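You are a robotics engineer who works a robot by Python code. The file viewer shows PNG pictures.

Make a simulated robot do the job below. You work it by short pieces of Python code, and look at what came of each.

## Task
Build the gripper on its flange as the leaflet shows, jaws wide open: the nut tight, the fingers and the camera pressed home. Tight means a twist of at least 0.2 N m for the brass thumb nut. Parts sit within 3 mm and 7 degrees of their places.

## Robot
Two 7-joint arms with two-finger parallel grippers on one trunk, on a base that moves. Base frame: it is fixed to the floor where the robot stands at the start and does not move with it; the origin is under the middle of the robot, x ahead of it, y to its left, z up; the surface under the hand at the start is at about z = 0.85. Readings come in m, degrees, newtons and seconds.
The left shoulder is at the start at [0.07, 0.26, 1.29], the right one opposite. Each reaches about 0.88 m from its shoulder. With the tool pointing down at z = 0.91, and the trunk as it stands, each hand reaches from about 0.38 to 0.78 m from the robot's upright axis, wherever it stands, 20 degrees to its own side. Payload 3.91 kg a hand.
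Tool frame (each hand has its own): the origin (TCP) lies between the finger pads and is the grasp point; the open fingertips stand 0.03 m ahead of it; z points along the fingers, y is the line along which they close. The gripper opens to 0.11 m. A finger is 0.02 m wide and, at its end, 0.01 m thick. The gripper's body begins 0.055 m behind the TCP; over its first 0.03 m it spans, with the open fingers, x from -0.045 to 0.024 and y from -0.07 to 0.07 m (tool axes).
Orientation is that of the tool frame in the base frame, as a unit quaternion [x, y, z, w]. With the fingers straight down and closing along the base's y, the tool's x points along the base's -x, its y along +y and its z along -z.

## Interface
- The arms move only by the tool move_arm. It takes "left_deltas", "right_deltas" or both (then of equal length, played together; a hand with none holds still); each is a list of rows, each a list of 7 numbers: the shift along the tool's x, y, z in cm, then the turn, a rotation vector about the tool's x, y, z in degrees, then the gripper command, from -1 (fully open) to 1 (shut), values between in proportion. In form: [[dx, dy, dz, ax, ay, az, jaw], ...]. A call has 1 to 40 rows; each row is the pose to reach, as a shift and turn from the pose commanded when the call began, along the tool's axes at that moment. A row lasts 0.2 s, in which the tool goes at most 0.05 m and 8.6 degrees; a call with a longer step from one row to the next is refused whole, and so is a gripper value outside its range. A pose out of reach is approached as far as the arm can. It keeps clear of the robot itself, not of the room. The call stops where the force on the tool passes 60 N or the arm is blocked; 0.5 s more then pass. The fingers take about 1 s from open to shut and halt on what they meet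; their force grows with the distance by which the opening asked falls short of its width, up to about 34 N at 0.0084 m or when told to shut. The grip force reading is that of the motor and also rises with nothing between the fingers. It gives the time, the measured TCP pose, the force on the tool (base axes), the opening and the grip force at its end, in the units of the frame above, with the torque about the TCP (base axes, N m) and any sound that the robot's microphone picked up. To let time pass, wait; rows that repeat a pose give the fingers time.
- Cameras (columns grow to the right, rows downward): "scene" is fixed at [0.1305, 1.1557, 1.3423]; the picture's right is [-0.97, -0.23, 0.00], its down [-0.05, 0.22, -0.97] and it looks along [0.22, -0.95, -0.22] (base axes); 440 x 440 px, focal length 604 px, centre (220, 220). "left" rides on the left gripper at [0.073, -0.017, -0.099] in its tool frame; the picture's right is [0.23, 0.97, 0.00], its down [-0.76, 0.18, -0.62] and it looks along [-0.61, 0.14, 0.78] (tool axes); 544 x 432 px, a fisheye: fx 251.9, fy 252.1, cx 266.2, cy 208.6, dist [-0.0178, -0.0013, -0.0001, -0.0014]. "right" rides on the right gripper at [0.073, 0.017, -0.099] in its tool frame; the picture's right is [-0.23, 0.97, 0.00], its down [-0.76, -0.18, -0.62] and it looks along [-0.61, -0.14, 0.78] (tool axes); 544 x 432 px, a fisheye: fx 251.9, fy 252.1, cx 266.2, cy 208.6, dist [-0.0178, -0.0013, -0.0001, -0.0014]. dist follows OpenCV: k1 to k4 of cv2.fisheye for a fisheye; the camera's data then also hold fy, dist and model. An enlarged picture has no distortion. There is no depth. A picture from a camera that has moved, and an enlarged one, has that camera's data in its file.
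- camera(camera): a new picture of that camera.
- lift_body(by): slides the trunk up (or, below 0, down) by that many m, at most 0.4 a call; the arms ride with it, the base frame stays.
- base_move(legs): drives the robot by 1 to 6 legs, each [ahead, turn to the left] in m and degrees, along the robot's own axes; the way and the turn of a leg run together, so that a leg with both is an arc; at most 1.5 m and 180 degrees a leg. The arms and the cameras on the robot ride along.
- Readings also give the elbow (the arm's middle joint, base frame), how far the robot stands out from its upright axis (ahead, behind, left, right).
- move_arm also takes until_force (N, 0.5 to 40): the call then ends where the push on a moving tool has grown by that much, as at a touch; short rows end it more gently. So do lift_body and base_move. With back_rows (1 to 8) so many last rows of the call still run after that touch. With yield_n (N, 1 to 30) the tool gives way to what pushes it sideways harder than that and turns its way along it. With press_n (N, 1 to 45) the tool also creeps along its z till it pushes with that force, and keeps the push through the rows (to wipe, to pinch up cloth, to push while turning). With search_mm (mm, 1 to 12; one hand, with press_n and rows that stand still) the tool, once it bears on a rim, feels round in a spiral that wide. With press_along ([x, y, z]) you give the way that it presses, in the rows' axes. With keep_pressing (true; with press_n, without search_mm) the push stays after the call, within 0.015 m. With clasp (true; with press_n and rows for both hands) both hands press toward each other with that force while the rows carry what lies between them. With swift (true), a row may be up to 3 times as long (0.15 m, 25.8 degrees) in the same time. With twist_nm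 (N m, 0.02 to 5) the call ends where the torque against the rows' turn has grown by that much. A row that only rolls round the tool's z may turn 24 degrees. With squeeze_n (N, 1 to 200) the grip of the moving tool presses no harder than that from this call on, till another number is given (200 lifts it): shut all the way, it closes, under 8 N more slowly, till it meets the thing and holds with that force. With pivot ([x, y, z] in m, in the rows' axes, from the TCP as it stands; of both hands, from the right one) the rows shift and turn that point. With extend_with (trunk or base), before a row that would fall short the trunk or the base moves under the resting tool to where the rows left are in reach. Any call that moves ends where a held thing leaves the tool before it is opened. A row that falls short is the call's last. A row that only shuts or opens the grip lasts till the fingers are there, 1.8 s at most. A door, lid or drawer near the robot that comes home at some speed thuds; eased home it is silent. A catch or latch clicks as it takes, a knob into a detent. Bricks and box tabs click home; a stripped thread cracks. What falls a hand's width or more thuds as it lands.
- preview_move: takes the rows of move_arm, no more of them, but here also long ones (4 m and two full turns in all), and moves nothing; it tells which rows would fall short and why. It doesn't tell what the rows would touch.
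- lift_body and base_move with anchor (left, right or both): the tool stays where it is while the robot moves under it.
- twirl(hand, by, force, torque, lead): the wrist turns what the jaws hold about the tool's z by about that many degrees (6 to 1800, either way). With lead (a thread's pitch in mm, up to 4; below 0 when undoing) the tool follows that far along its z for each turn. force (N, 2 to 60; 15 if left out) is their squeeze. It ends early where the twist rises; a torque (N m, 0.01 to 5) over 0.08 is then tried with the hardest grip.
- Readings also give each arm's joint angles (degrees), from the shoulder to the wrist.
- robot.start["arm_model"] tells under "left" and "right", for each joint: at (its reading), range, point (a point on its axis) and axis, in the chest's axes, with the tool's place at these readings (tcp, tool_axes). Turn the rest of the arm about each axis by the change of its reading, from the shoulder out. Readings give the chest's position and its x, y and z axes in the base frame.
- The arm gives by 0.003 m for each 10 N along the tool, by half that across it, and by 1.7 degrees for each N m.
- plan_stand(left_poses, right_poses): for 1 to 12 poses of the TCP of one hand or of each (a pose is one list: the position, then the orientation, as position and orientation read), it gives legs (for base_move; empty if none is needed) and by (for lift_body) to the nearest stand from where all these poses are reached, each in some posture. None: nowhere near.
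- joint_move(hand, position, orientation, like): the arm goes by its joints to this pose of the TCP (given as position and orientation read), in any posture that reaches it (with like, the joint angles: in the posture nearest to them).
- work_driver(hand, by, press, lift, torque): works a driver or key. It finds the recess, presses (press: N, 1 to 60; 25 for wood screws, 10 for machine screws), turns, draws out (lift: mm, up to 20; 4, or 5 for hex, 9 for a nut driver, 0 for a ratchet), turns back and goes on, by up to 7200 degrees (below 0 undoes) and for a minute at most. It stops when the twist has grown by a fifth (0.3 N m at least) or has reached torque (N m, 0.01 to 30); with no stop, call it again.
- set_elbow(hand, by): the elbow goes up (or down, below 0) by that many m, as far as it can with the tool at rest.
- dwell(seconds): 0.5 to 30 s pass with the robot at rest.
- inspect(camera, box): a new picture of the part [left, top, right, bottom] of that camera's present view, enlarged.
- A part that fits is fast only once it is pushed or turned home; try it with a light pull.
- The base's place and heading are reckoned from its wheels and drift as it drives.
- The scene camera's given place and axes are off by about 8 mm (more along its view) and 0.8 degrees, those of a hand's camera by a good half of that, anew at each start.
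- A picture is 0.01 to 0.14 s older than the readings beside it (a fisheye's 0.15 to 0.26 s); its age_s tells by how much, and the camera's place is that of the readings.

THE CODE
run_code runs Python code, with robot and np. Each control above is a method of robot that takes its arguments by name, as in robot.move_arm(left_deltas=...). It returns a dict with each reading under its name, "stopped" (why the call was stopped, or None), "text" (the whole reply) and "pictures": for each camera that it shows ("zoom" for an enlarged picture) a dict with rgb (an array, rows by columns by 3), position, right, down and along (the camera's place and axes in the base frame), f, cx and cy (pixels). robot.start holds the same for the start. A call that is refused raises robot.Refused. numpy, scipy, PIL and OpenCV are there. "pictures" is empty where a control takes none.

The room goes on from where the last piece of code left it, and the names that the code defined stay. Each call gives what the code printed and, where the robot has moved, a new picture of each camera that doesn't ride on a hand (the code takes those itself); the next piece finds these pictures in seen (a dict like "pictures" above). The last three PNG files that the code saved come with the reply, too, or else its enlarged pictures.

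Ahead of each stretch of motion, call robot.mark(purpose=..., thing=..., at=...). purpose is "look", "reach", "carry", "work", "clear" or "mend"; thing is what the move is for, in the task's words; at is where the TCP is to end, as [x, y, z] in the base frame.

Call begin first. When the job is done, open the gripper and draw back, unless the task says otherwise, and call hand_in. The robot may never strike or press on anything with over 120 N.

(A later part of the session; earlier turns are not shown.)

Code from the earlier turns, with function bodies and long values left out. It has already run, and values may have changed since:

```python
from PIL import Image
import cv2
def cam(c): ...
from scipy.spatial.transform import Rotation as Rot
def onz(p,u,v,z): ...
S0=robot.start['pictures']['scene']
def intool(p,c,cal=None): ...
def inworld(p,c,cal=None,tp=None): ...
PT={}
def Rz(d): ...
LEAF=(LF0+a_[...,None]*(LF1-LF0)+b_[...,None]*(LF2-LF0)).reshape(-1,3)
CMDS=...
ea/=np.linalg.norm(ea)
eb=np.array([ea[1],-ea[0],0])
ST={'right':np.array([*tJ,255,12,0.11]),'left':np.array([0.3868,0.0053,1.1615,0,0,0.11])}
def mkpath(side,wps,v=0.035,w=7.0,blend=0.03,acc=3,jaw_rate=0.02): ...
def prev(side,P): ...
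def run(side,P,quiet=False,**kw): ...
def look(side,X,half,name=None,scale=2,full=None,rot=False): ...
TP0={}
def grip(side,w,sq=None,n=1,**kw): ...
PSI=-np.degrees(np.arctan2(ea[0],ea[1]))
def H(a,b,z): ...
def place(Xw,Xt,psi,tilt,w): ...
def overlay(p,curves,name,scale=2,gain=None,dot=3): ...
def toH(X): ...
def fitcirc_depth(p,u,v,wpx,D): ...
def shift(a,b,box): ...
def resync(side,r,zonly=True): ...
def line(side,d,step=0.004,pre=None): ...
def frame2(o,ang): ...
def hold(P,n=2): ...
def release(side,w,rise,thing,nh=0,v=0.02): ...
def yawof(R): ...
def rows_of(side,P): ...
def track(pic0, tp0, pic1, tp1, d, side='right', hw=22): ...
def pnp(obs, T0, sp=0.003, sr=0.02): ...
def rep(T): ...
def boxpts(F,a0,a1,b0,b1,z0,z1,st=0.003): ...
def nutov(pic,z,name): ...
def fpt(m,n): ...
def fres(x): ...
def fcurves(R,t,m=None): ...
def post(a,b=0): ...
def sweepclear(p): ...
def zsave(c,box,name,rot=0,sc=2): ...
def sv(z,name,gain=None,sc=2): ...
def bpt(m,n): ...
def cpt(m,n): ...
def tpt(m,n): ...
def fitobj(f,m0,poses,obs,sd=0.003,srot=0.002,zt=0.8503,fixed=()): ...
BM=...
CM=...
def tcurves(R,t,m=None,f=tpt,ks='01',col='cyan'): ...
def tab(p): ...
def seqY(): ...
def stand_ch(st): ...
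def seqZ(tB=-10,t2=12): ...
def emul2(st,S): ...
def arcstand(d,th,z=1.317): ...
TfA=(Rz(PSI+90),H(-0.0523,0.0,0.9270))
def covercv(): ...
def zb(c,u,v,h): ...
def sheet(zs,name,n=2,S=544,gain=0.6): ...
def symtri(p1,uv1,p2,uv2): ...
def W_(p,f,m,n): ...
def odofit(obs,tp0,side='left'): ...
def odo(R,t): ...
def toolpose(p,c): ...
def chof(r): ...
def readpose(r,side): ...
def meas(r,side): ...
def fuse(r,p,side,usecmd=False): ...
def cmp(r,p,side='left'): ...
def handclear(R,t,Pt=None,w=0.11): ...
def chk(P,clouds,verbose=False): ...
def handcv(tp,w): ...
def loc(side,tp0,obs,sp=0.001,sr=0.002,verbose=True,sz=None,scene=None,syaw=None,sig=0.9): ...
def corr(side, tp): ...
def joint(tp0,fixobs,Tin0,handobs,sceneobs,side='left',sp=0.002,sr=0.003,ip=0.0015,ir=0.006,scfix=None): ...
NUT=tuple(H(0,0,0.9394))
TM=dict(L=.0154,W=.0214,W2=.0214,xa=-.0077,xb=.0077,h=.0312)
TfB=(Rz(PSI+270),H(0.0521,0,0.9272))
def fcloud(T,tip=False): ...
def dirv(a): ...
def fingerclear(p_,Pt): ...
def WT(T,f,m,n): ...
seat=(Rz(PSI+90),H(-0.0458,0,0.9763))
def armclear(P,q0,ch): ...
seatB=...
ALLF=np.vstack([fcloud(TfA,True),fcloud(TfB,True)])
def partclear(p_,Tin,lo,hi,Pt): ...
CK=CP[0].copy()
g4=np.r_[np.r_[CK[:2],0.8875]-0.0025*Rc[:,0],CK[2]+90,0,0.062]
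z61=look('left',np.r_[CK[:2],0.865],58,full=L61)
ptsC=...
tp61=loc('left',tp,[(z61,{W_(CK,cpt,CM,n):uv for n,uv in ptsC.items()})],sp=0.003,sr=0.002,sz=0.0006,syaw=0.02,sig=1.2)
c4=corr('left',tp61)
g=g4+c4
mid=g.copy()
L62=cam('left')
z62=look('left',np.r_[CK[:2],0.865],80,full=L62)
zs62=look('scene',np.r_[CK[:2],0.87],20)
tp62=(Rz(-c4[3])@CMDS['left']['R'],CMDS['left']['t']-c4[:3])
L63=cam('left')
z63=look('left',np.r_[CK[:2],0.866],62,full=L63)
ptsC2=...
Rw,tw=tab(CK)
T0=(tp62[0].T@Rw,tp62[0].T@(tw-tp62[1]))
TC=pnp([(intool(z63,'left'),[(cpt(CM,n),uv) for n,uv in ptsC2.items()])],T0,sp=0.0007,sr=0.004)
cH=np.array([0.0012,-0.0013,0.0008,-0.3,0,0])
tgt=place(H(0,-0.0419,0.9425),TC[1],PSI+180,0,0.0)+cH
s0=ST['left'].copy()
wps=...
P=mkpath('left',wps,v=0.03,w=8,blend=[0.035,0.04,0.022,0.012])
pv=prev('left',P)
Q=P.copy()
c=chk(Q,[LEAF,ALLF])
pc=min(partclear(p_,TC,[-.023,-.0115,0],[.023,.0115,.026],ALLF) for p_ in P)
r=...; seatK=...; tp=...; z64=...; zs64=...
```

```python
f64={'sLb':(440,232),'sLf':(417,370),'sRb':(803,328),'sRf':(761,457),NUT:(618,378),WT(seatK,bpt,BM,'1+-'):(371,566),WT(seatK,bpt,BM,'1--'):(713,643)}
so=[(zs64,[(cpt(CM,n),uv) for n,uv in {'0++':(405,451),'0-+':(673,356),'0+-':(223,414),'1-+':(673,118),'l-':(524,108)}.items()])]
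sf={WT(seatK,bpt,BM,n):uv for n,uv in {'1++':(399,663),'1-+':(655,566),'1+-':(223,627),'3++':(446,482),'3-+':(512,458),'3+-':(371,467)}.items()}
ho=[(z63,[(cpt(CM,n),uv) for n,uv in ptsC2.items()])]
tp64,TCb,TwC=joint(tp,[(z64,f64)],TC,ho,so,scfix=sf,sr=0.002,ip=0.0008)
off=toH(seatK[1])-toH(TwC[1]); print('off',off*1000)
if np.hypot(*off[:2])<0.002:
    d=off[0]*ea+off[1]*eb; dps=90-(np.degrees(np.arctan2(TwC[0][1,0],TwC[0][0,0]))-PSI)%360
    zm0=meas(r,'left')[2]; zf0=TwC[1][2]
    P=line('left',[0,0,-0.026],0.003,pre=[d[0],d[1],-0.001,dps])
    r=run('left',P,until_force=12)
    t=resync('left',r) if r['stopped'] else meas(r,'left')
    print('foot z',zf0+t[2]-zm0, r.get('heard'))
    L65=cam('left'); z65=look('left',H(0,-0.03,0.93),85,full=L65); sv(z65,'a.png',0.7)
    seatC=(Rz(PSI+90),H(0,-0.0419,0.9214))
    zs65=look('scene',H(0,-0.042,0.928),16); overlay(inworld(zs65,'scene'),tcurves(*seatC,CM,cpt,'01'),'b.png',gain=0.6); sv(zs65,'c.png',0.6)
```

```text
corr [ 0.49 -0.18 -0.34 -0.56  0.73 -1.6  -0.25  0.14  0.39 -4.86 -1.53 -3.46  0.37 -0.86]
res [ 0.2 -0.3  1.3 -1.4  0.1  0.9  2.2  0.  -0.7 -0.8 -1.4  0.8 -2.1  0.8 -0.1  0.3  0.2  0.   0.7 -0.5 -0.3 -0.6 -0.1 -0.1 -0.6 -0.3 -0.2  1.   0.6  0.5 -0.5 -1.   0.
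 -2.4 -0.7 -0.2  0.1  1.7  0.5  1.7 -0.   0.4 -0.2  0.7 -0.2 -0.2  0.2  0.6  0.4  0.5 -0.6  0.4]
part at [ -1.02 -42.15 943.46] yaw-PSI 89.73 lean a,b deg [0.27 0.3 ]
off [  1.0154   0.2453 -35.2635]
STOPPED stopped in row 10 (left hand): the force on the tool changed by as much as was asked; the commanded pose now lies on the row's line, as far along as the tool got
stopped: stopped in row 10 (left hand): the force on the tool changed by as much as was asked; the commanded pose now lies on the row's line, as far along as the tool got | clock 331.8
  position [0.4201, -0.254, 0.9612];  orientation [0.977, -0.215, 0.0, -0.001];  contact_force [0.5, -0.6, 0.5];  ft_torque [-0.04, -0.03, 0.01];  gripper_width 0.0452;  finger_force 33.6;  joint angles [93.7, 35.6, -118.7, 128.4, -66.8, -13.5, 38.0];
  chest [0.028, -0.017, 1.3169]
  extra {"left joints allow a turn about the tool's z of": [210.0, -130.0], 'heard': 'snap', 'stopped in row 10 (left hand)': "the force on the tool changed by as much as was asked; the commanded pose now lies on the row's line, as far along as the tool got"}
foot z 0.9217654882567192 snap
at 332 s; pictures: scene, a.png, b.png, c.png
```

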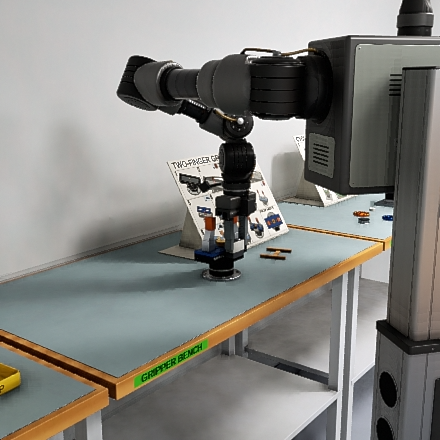

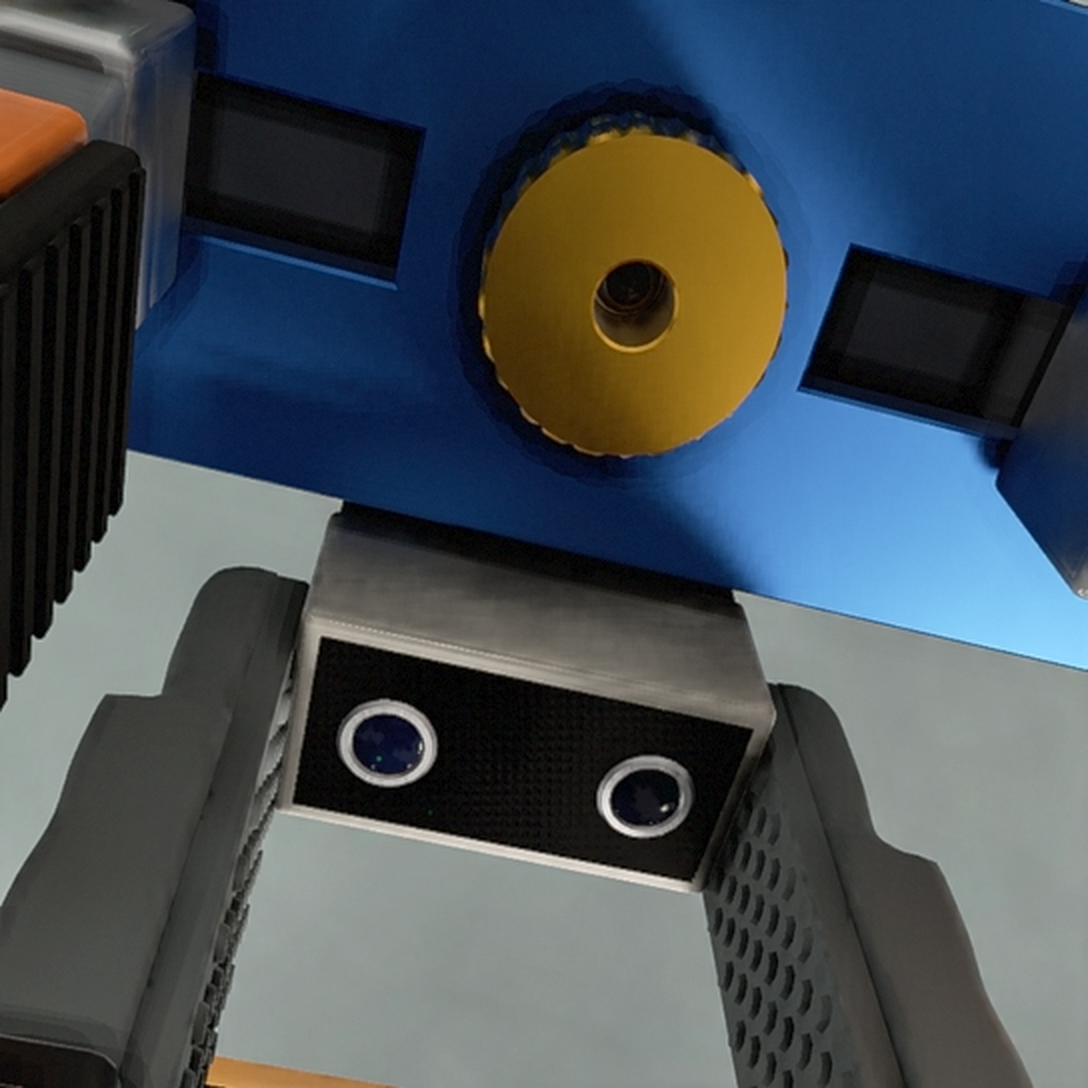

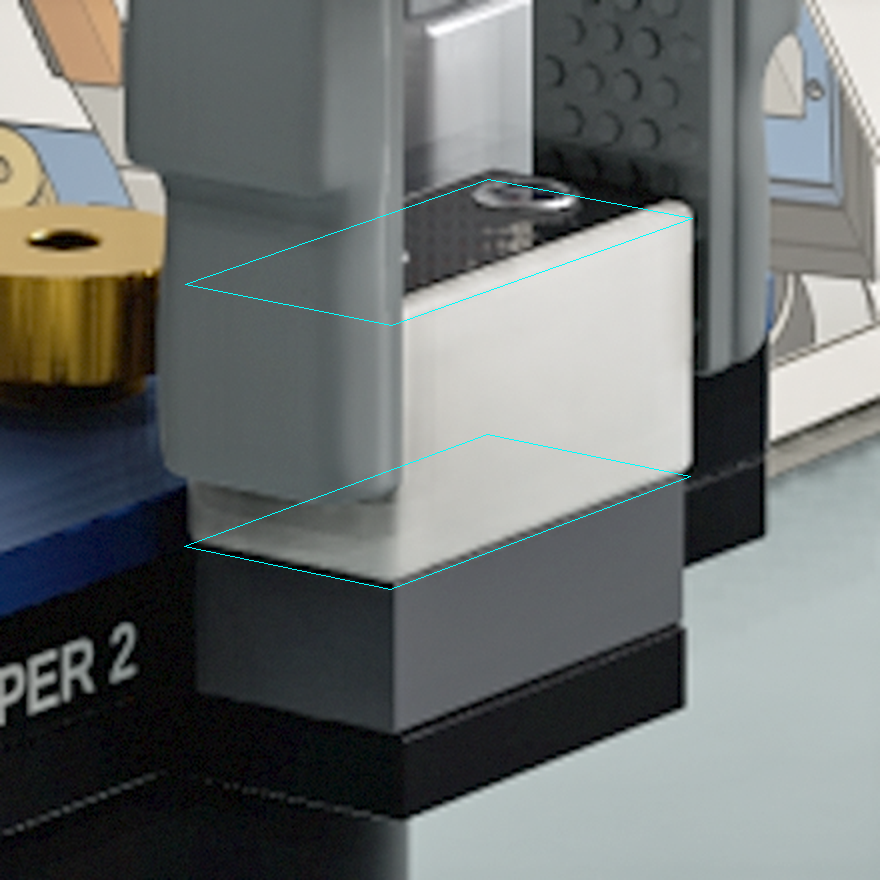

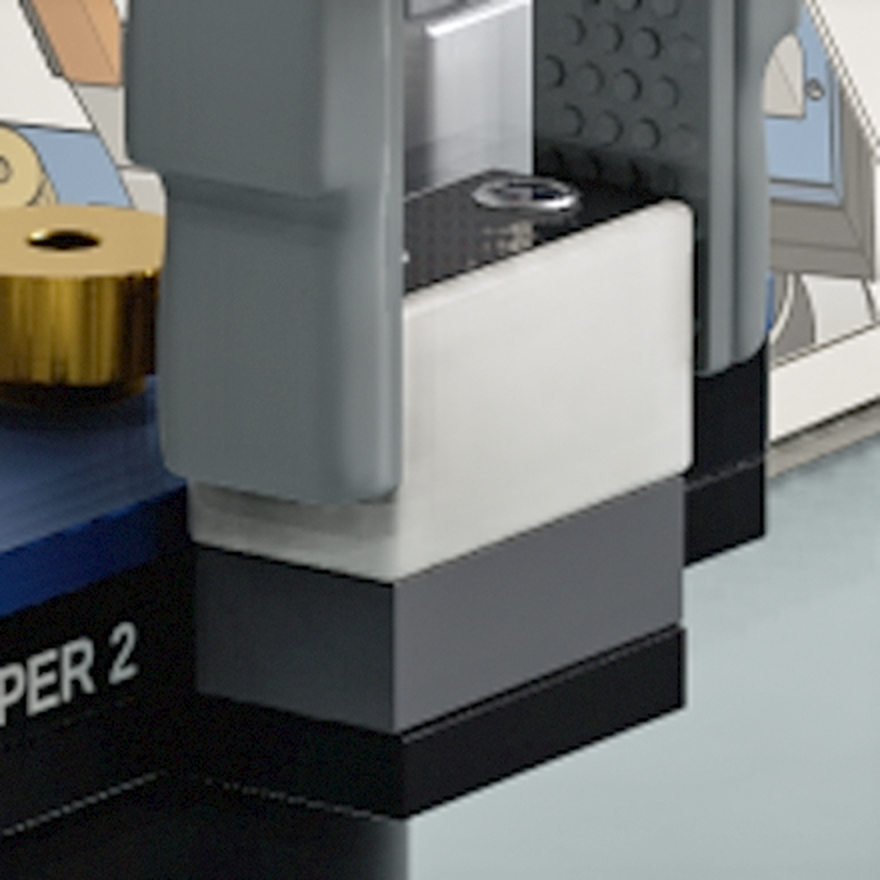

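```python
s0=ST['left'].copy(); s0[5]=0.064
best=None
for pk in (H(-0.05,-0.06,1.13),H(-0.06,-0.055,1.12),H(-0.05,-0.05,1.11),H(-0.04,-0.045,1.10)):
    wps=[np.r_[s0[:3]-0.005*eb+[0,0,0.09],s0[3],0,0.075],np.r_[pk,s0[3],0,0.11]]
    old=ST['left'].copy(); ST['left']=s0.copy(); P=mkpath('left',wps,v=0.03,blend=0.03); ST['left']=old
    pv=prev('left',np.vstack([s0,P])); c=chk(P,[LEAF,ALLF]); print(np.round(pk,3),pv[:90],c)
    if pv.startswith('every') and c[0]>0.05 and c[1]>0.012: best=(pk,P); break
if best:
    robot.mark(purpose='clear',thing='camera',at=[float(x) for x in best[0]])
    r=grip('left',0.064)
    r=run('left',hold(best[1],2)); print(r.get('heard'))
    L66=cam('left'); TP0['l66']=fuse(r,L66,'left')
    z66=look('left',H(0,-0.01,0.95),70,full=L66); sv(z66,'a.png',0.7)
    zs66=look('scene',H(0,-0.01,0.945),45); sv(zs66,'b.png',0.7)
    zs66b=look('scene',H(0,-0.01,0.958),33); overlay(inworld(zs66b,'scene'),fcurves(*TfA)+fcurves(*TfB)+tcurves(*seat,TM)+tcurves(*seatB,TM)+tcurves(*seatK,BM,bpt,'0')+tcurves(*seatC,CM,cpt,'01'),'c.png',gain=0.7)
```

```text
[ 0.388 -0.289  1.13 ] every row is in reach [0.123 0.019]
stopped: None | clock 332.6
  position [0.4212, -0.2544, 0.9609];  orientation [0.977, -0.215, 0.0, -0.001];  contact_force [-0.1, -0.3, -0.5];  ft_torque [0.03, 0.0, -0.04];  gripper_width 0.0643;  finger_force 0.1;  joint angles [93.7, 35.7, -118.8, 128.4, -66.8, -13.6, 37.8];
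  chest [0.0282, -0.0172, 1.317]
  extra {'left_mean force': [-0.04, 0.07, 0.44], 'right_mean force': [0.06, 0.17, 0.39], "left joints allow a turn about the tool's z of": [210.0, -130.0]}
stopped: None | clock 334.9
  position [0.3842, -0.293, 1.1297];  orientation [0.977, -0.215, 0.0, 0.001];  contact_force [0.0, -0.1, -0.1];  ft_torque [-0.01, 0.0, -0.01];  gripper_width 0.1072;  finger_force 0.0;  joint angles [116.8, 29.8, -109.2, 132.5, -70.5, 13.3, 49.8];
  chest [0.0297, -0.0182, 1.3164]
  extra {'left_mean force': [-0.18, 0.18, 0.21], 'right_mean force': [0.4, -0.11, -0.12], "left joints allow a turn about the tool's z of": [220.0, -120.0]}
None
at 335 s; pictures: scene, a.png, b.png, c.png
```

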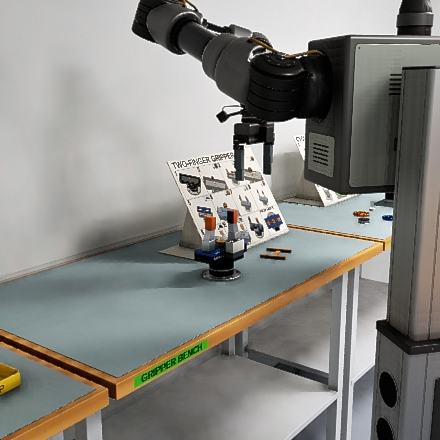

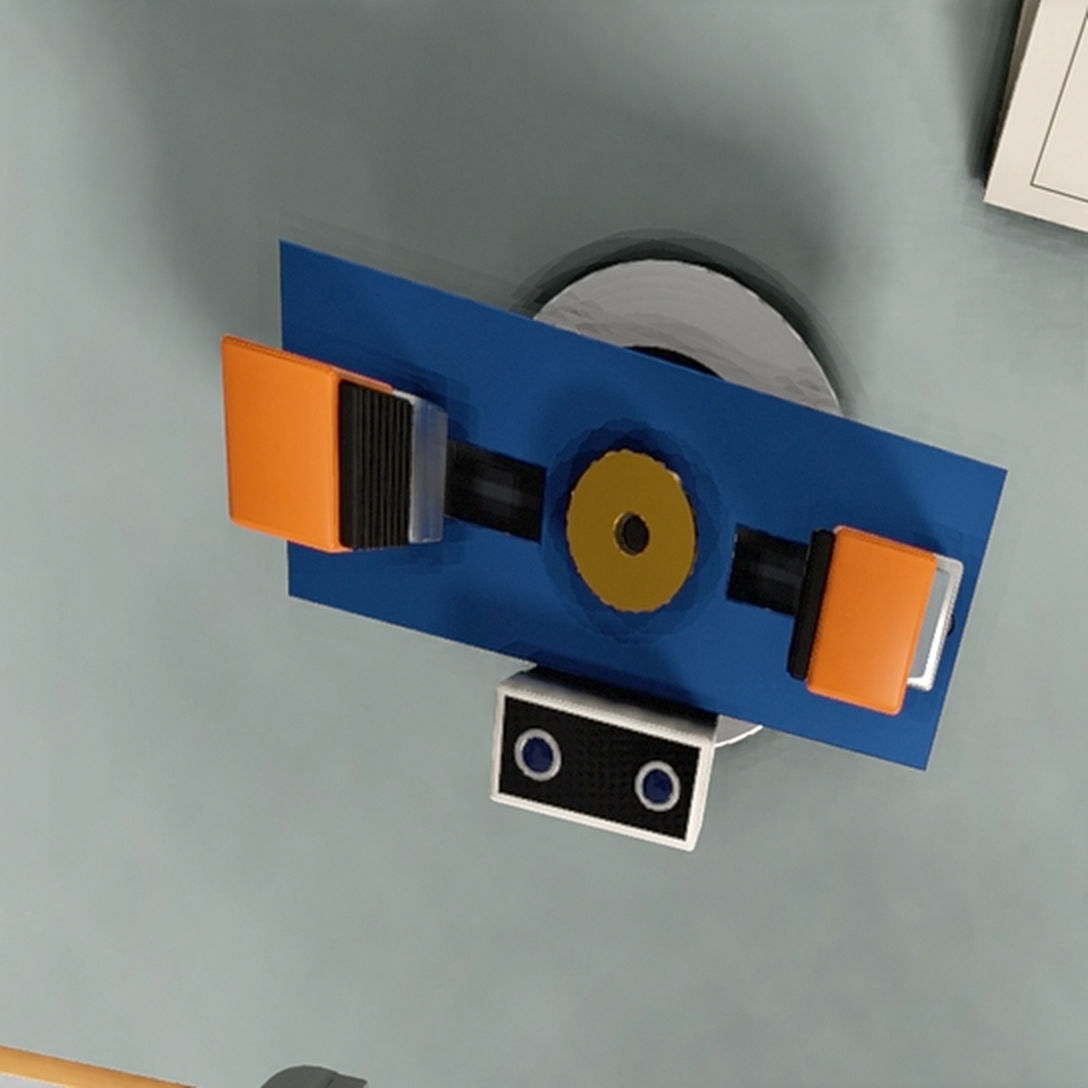

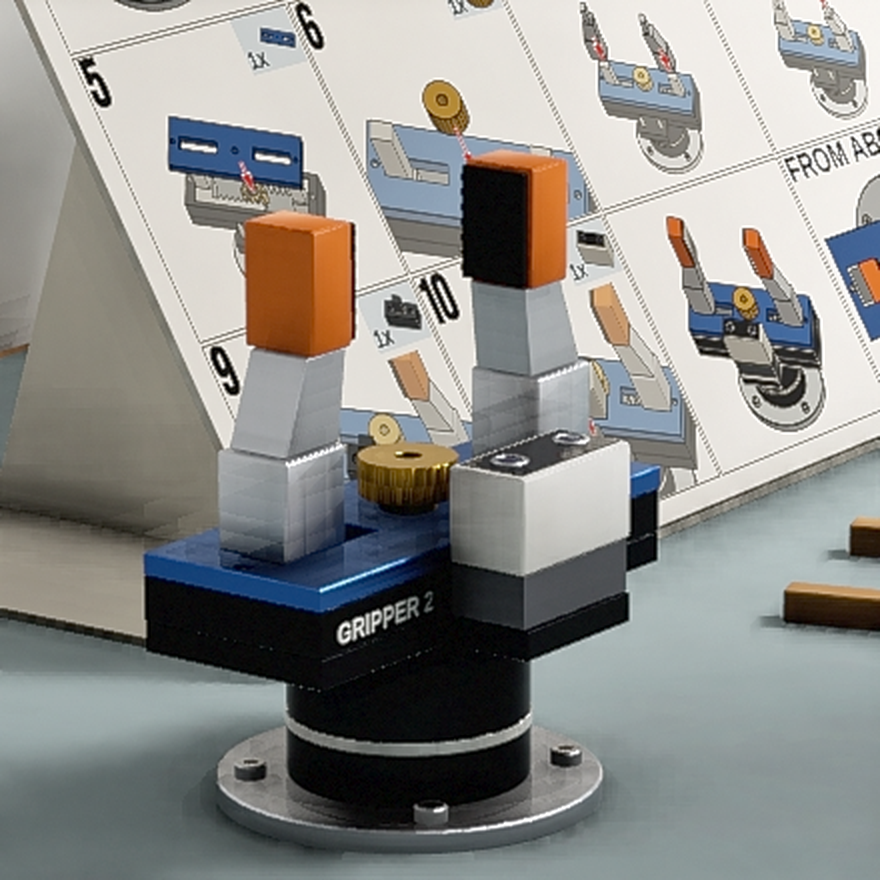

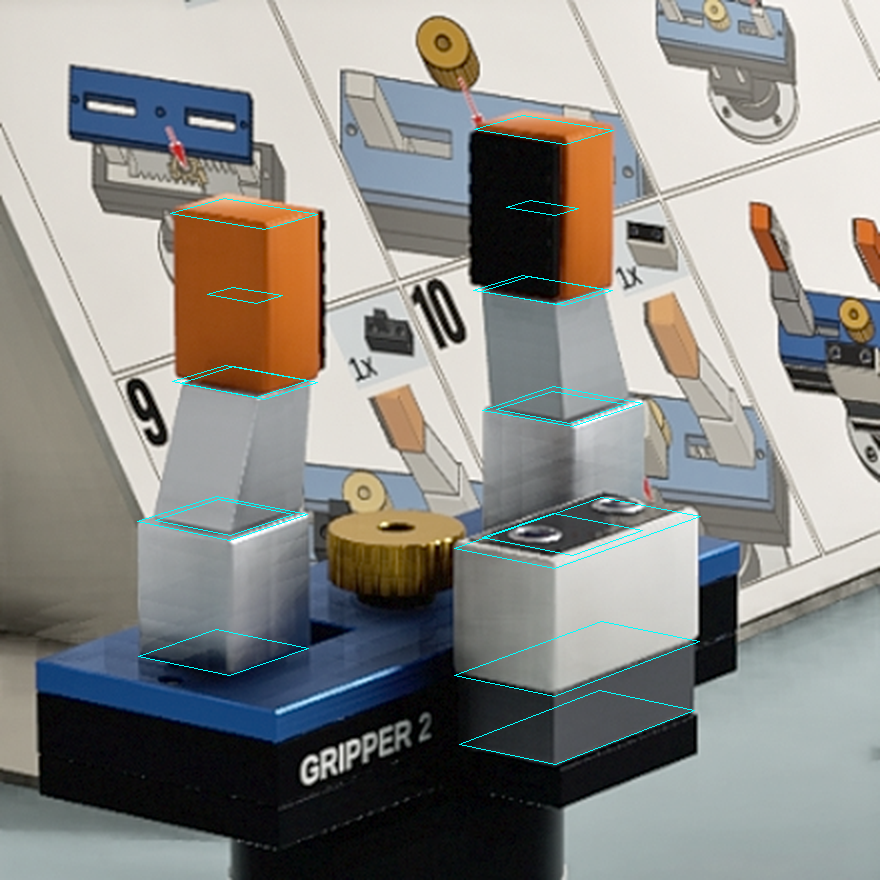

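```python
zp=robot.inspect(camera='scene',box=[260,208,292,240])['pictures']['zoom']; sv(zp,'a.png')
tp66=loc('left',TP0['l66'],[(z66,{tuple(H(.0718,.0278,.9255)):(280,239),tuple(H(-.0718,.0278,.9255)):(1007,470),tuple(H(.0718,-.0278,.9255)):(289,596),tuple(H(-.0718,-.0278,.9255)):(924,770),NUT:(630,534)})],sp=0.003,sr=0.003)
pw=inworld(z66,'left',None,tp66)
for n,L,zz_ in[('left tip',[(221,334),(339,367),(340,554),(230,523)],1.0085),('right tip',[(838,524),(940,554),(897,717),(805,690)],1.0085),('lenses',[(537,754),(657,786)],0.9472)]:
    X=np.array([toH(onz(pw,u/2,v/2,zz_)) for u,v in L])*1000; 
    e=X[1]-X[0] if n=='lenses' else (X[1]-X[0]+X[2]-X[3])/2
    print(n,'centre a,b',np.round(X.mean(0)[:2],1),'turn deg',round(np.degrees(np.arctan(e[1]/e[0])),1))
zw=robot.inspect(camera='scene',box=[40,140,320,340])['pictures']['zoom']; sv(zw,'b.png')
print([k for k in('S0',)], S0['rgb'].shape); A=Image.fromarray(S0['rgb']).crop((40,140,320,340)).resize((880,628),Image.LANCZOS); A.save('c.png')
```

```text
loc corr [-1.3   2.07  0.33  0.55  0.05  0.47] res [-0.3  0.4 -0.2  0.  -0.2 -0.7  0.5 -0.2  0.2  0.4]
left tip centre a,b [43.6  0.5] turn deg -0.5
right tip centre a,b [-46.2  -0.1] turn deg 0.1
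lenses centre a,b [  0.1 -41.7] turn deg 0.1
['S0'] (440, 440, 3)
at 335 s; pictures: a.png, b.png, c.png
```

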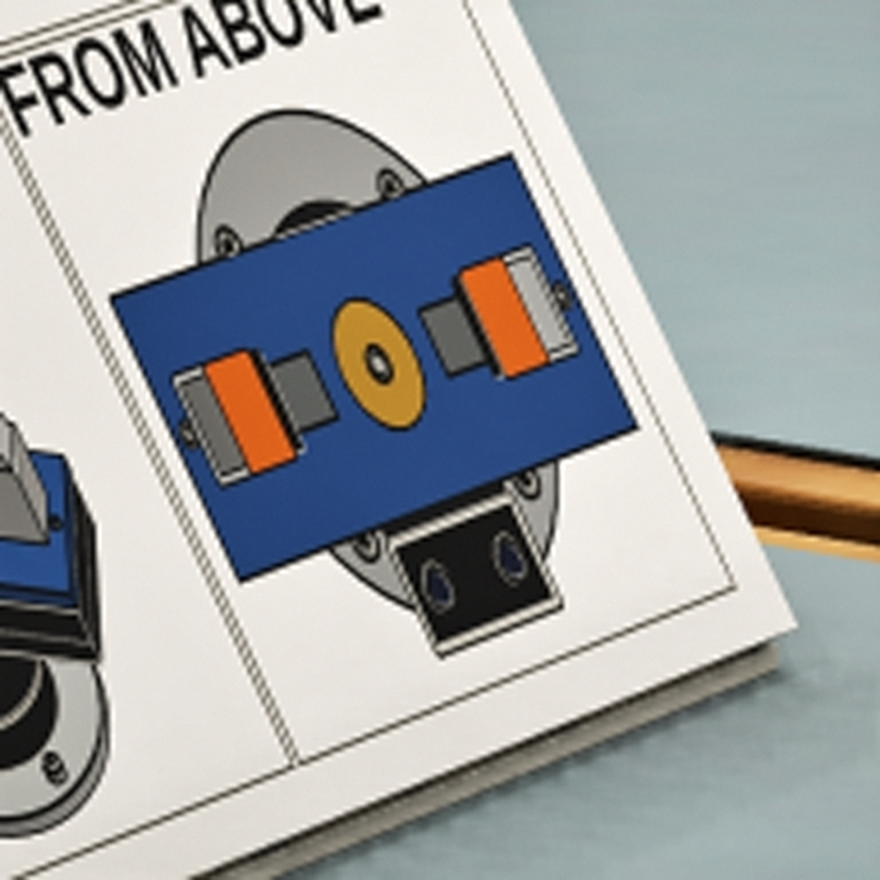

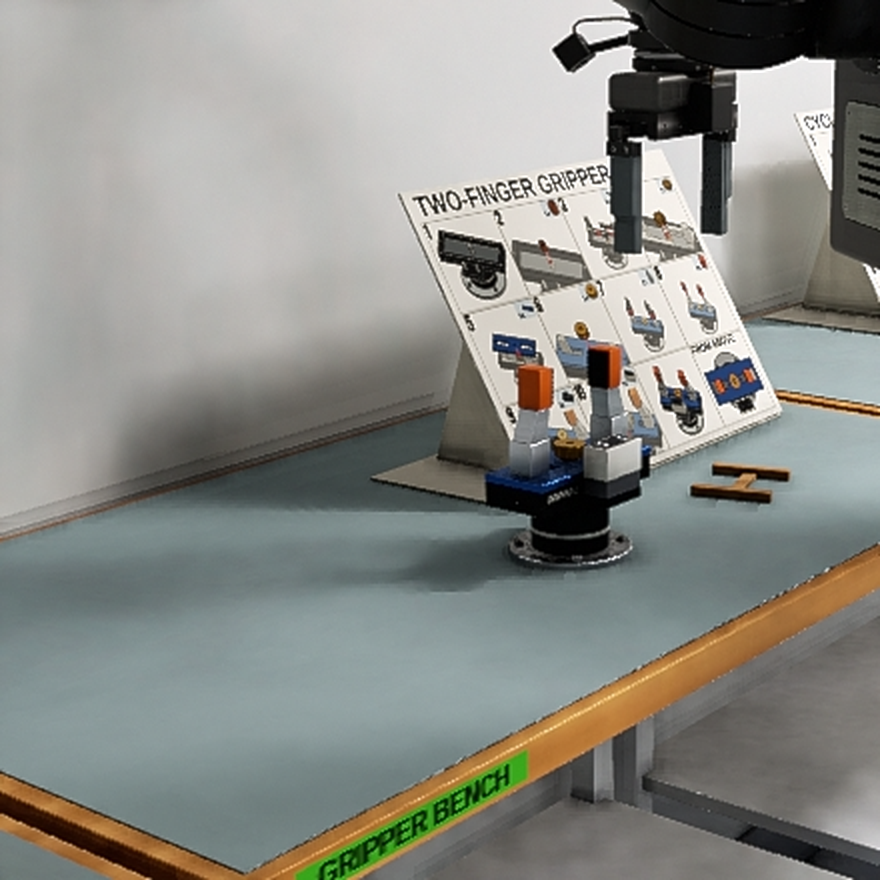

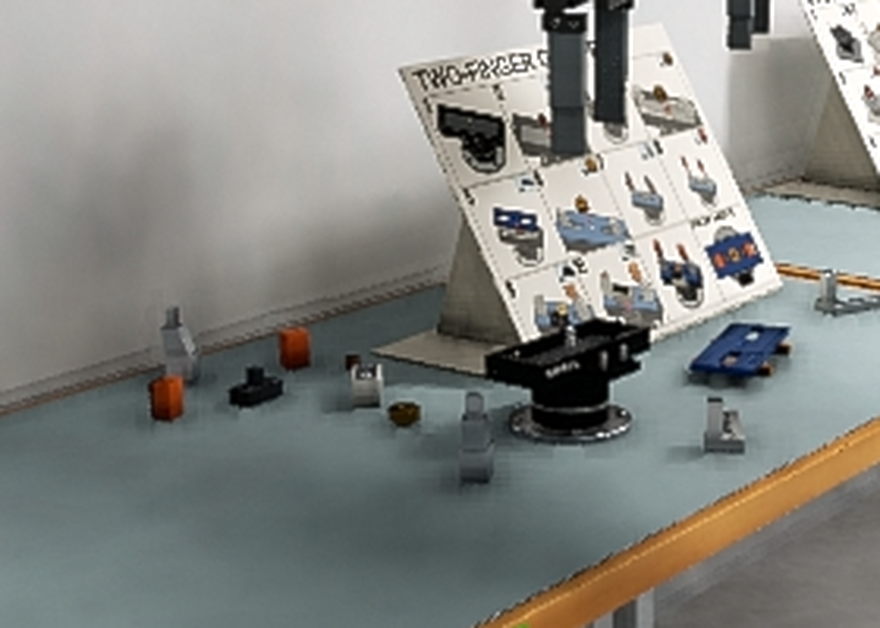

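```python
Hm=cv2.getPerspectiveTransform(np.float32([(111,298),(513,154),(637,428),(241,581)]),np.float32([(71.8,27.8),(-71.8,27.8),(-71.8,-27.8),(71.8,-27.8)]))
hp=lambda L: cv2.perspectiveTransform(np.float32([L]),Hm)[0]
print('leaflet tips',hp([(203,364),(246,350),(294,458),(250,475)]).mean(0),hp([(461,270),(502,257),(547,364),(507,379)]).mean(0))
print('leaflet finger outer edges',hp([(174,377),(222,486)]).mean(0),hp([(531,247),(577,353)]).mean(0),'lenses',hp([(436,586),(510,557)]).mean(0))
zl_=look('left',H(0.046,0,0.99),28,full=L66); zr_=look('left',H(-0.046,0,0.99),28,full=L66)
sB=(seatB[0],seatB[1]+[0,0,0.0006]); sA=(seat[0],seat[1]+[0,0,0.0006])
overlay(inworld(zl_,'left',None,tp66),tcurves(*sB,TM)+[(c_,'yellow') for c_,_ in fcurves(*TfB)[:2]],'a.png',gain=0.7)
overlay(inworld(zr_,'left',None,tp66),tcurves(*sA,TM)+[(c_,'yellow') for c_,_ in fcurves(*TfA)[:2]],'b.png',gain=0.7)
zq=look('scene',H(0.048,0,0.968),22); overlay(inworld(zq,'scene'),tcurves(*sB,TM)+[(c_,'yellow') for c_,_ in fcurves(*TfB)[:4]]+covercv(),'c.png',gain=0.7)
```

```text
leaflet tips [46.3912  0.1947] [-45.5952   0.0197]
leaflet finger outer edges [64.1622  0.0181] [-63.8208  -0.157 ] lenses [  0.127  -41.4745]
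at 335 s; pictures: a.png, b.png, c.png
```

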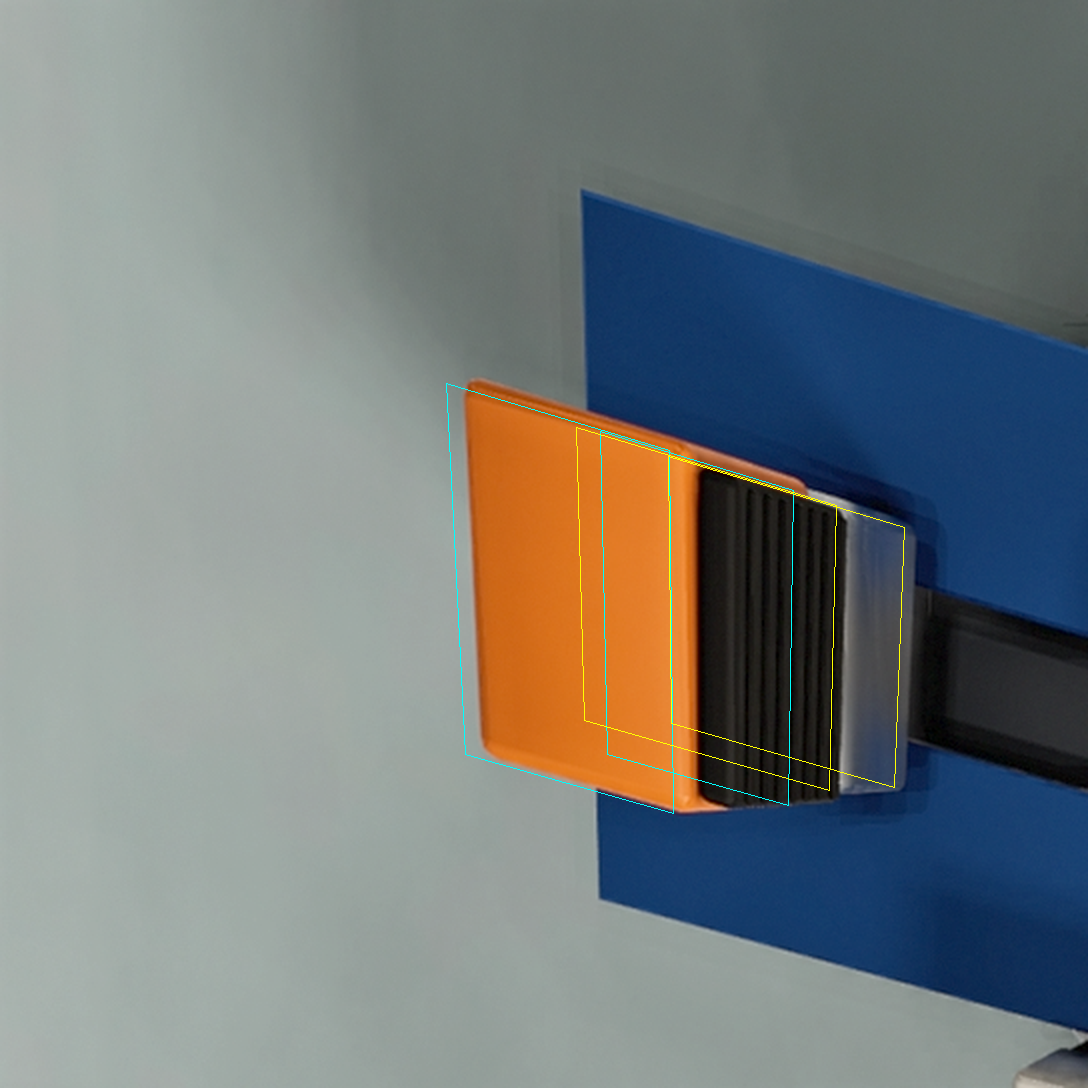

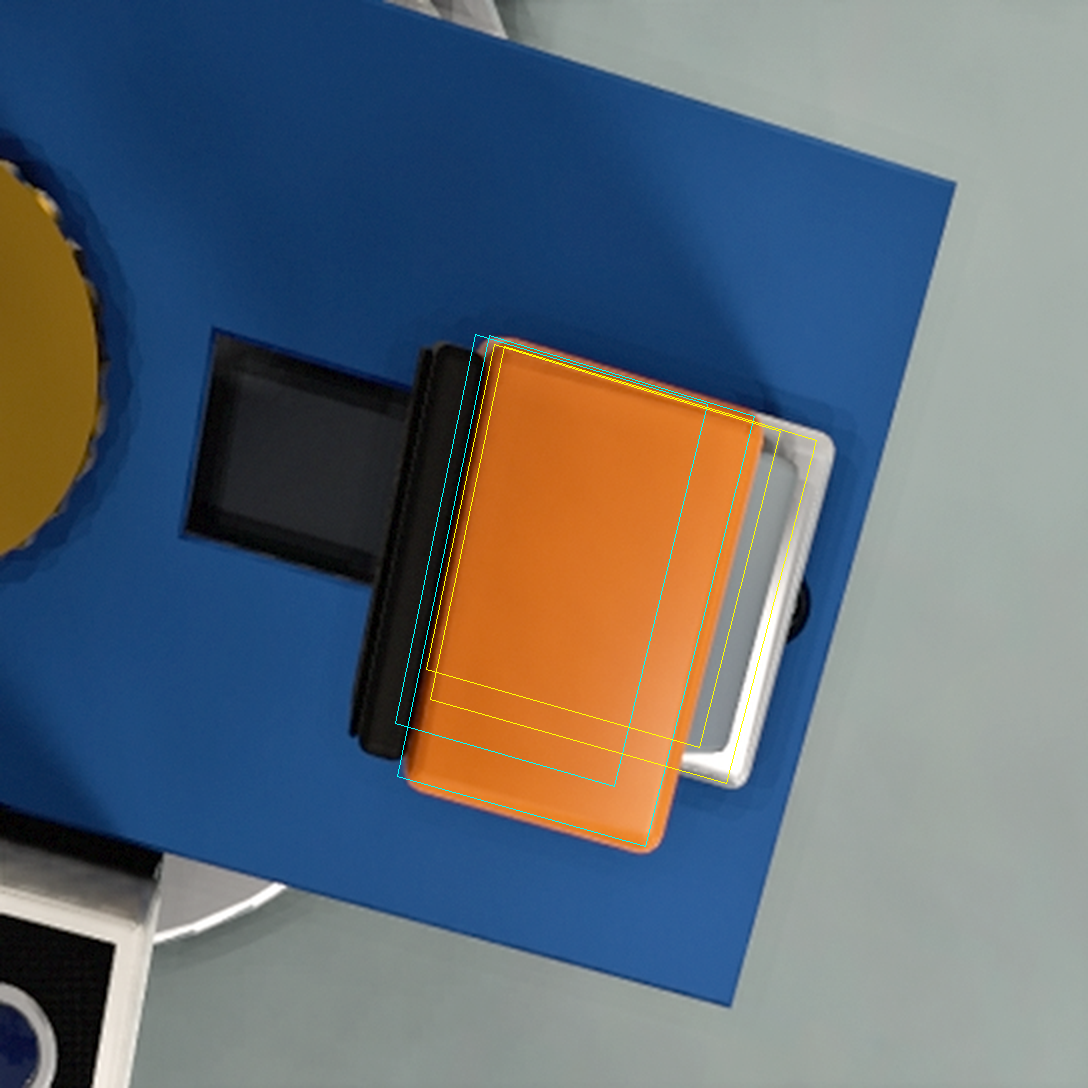

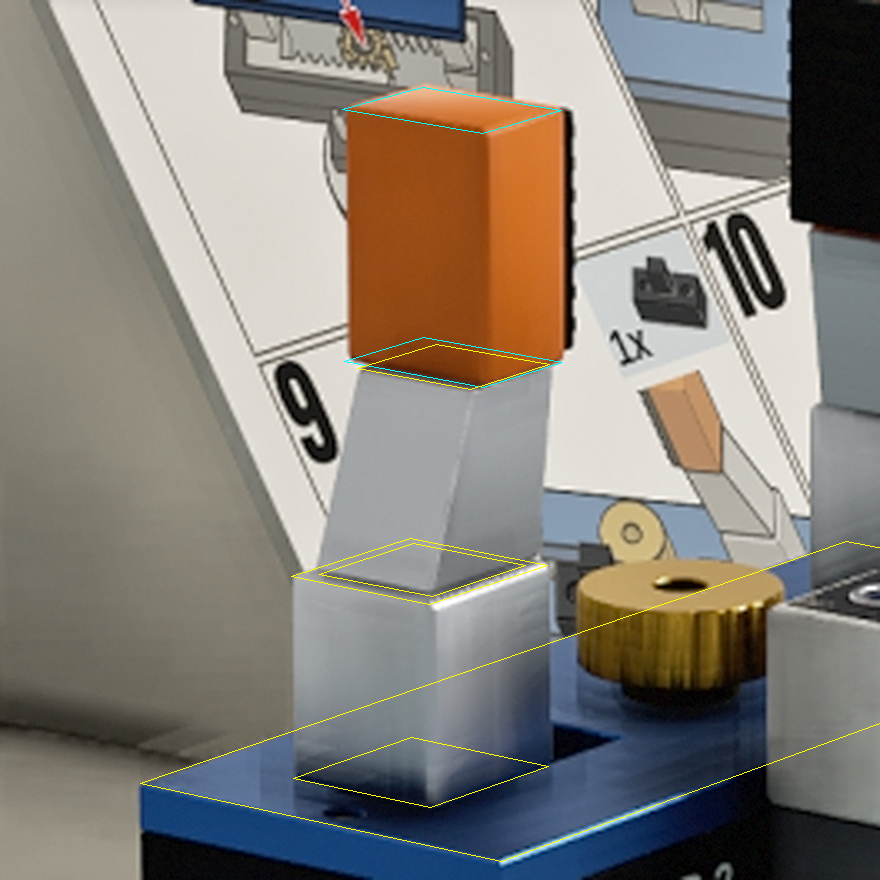

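Request:
hand_in()

```text
Handed in.
```

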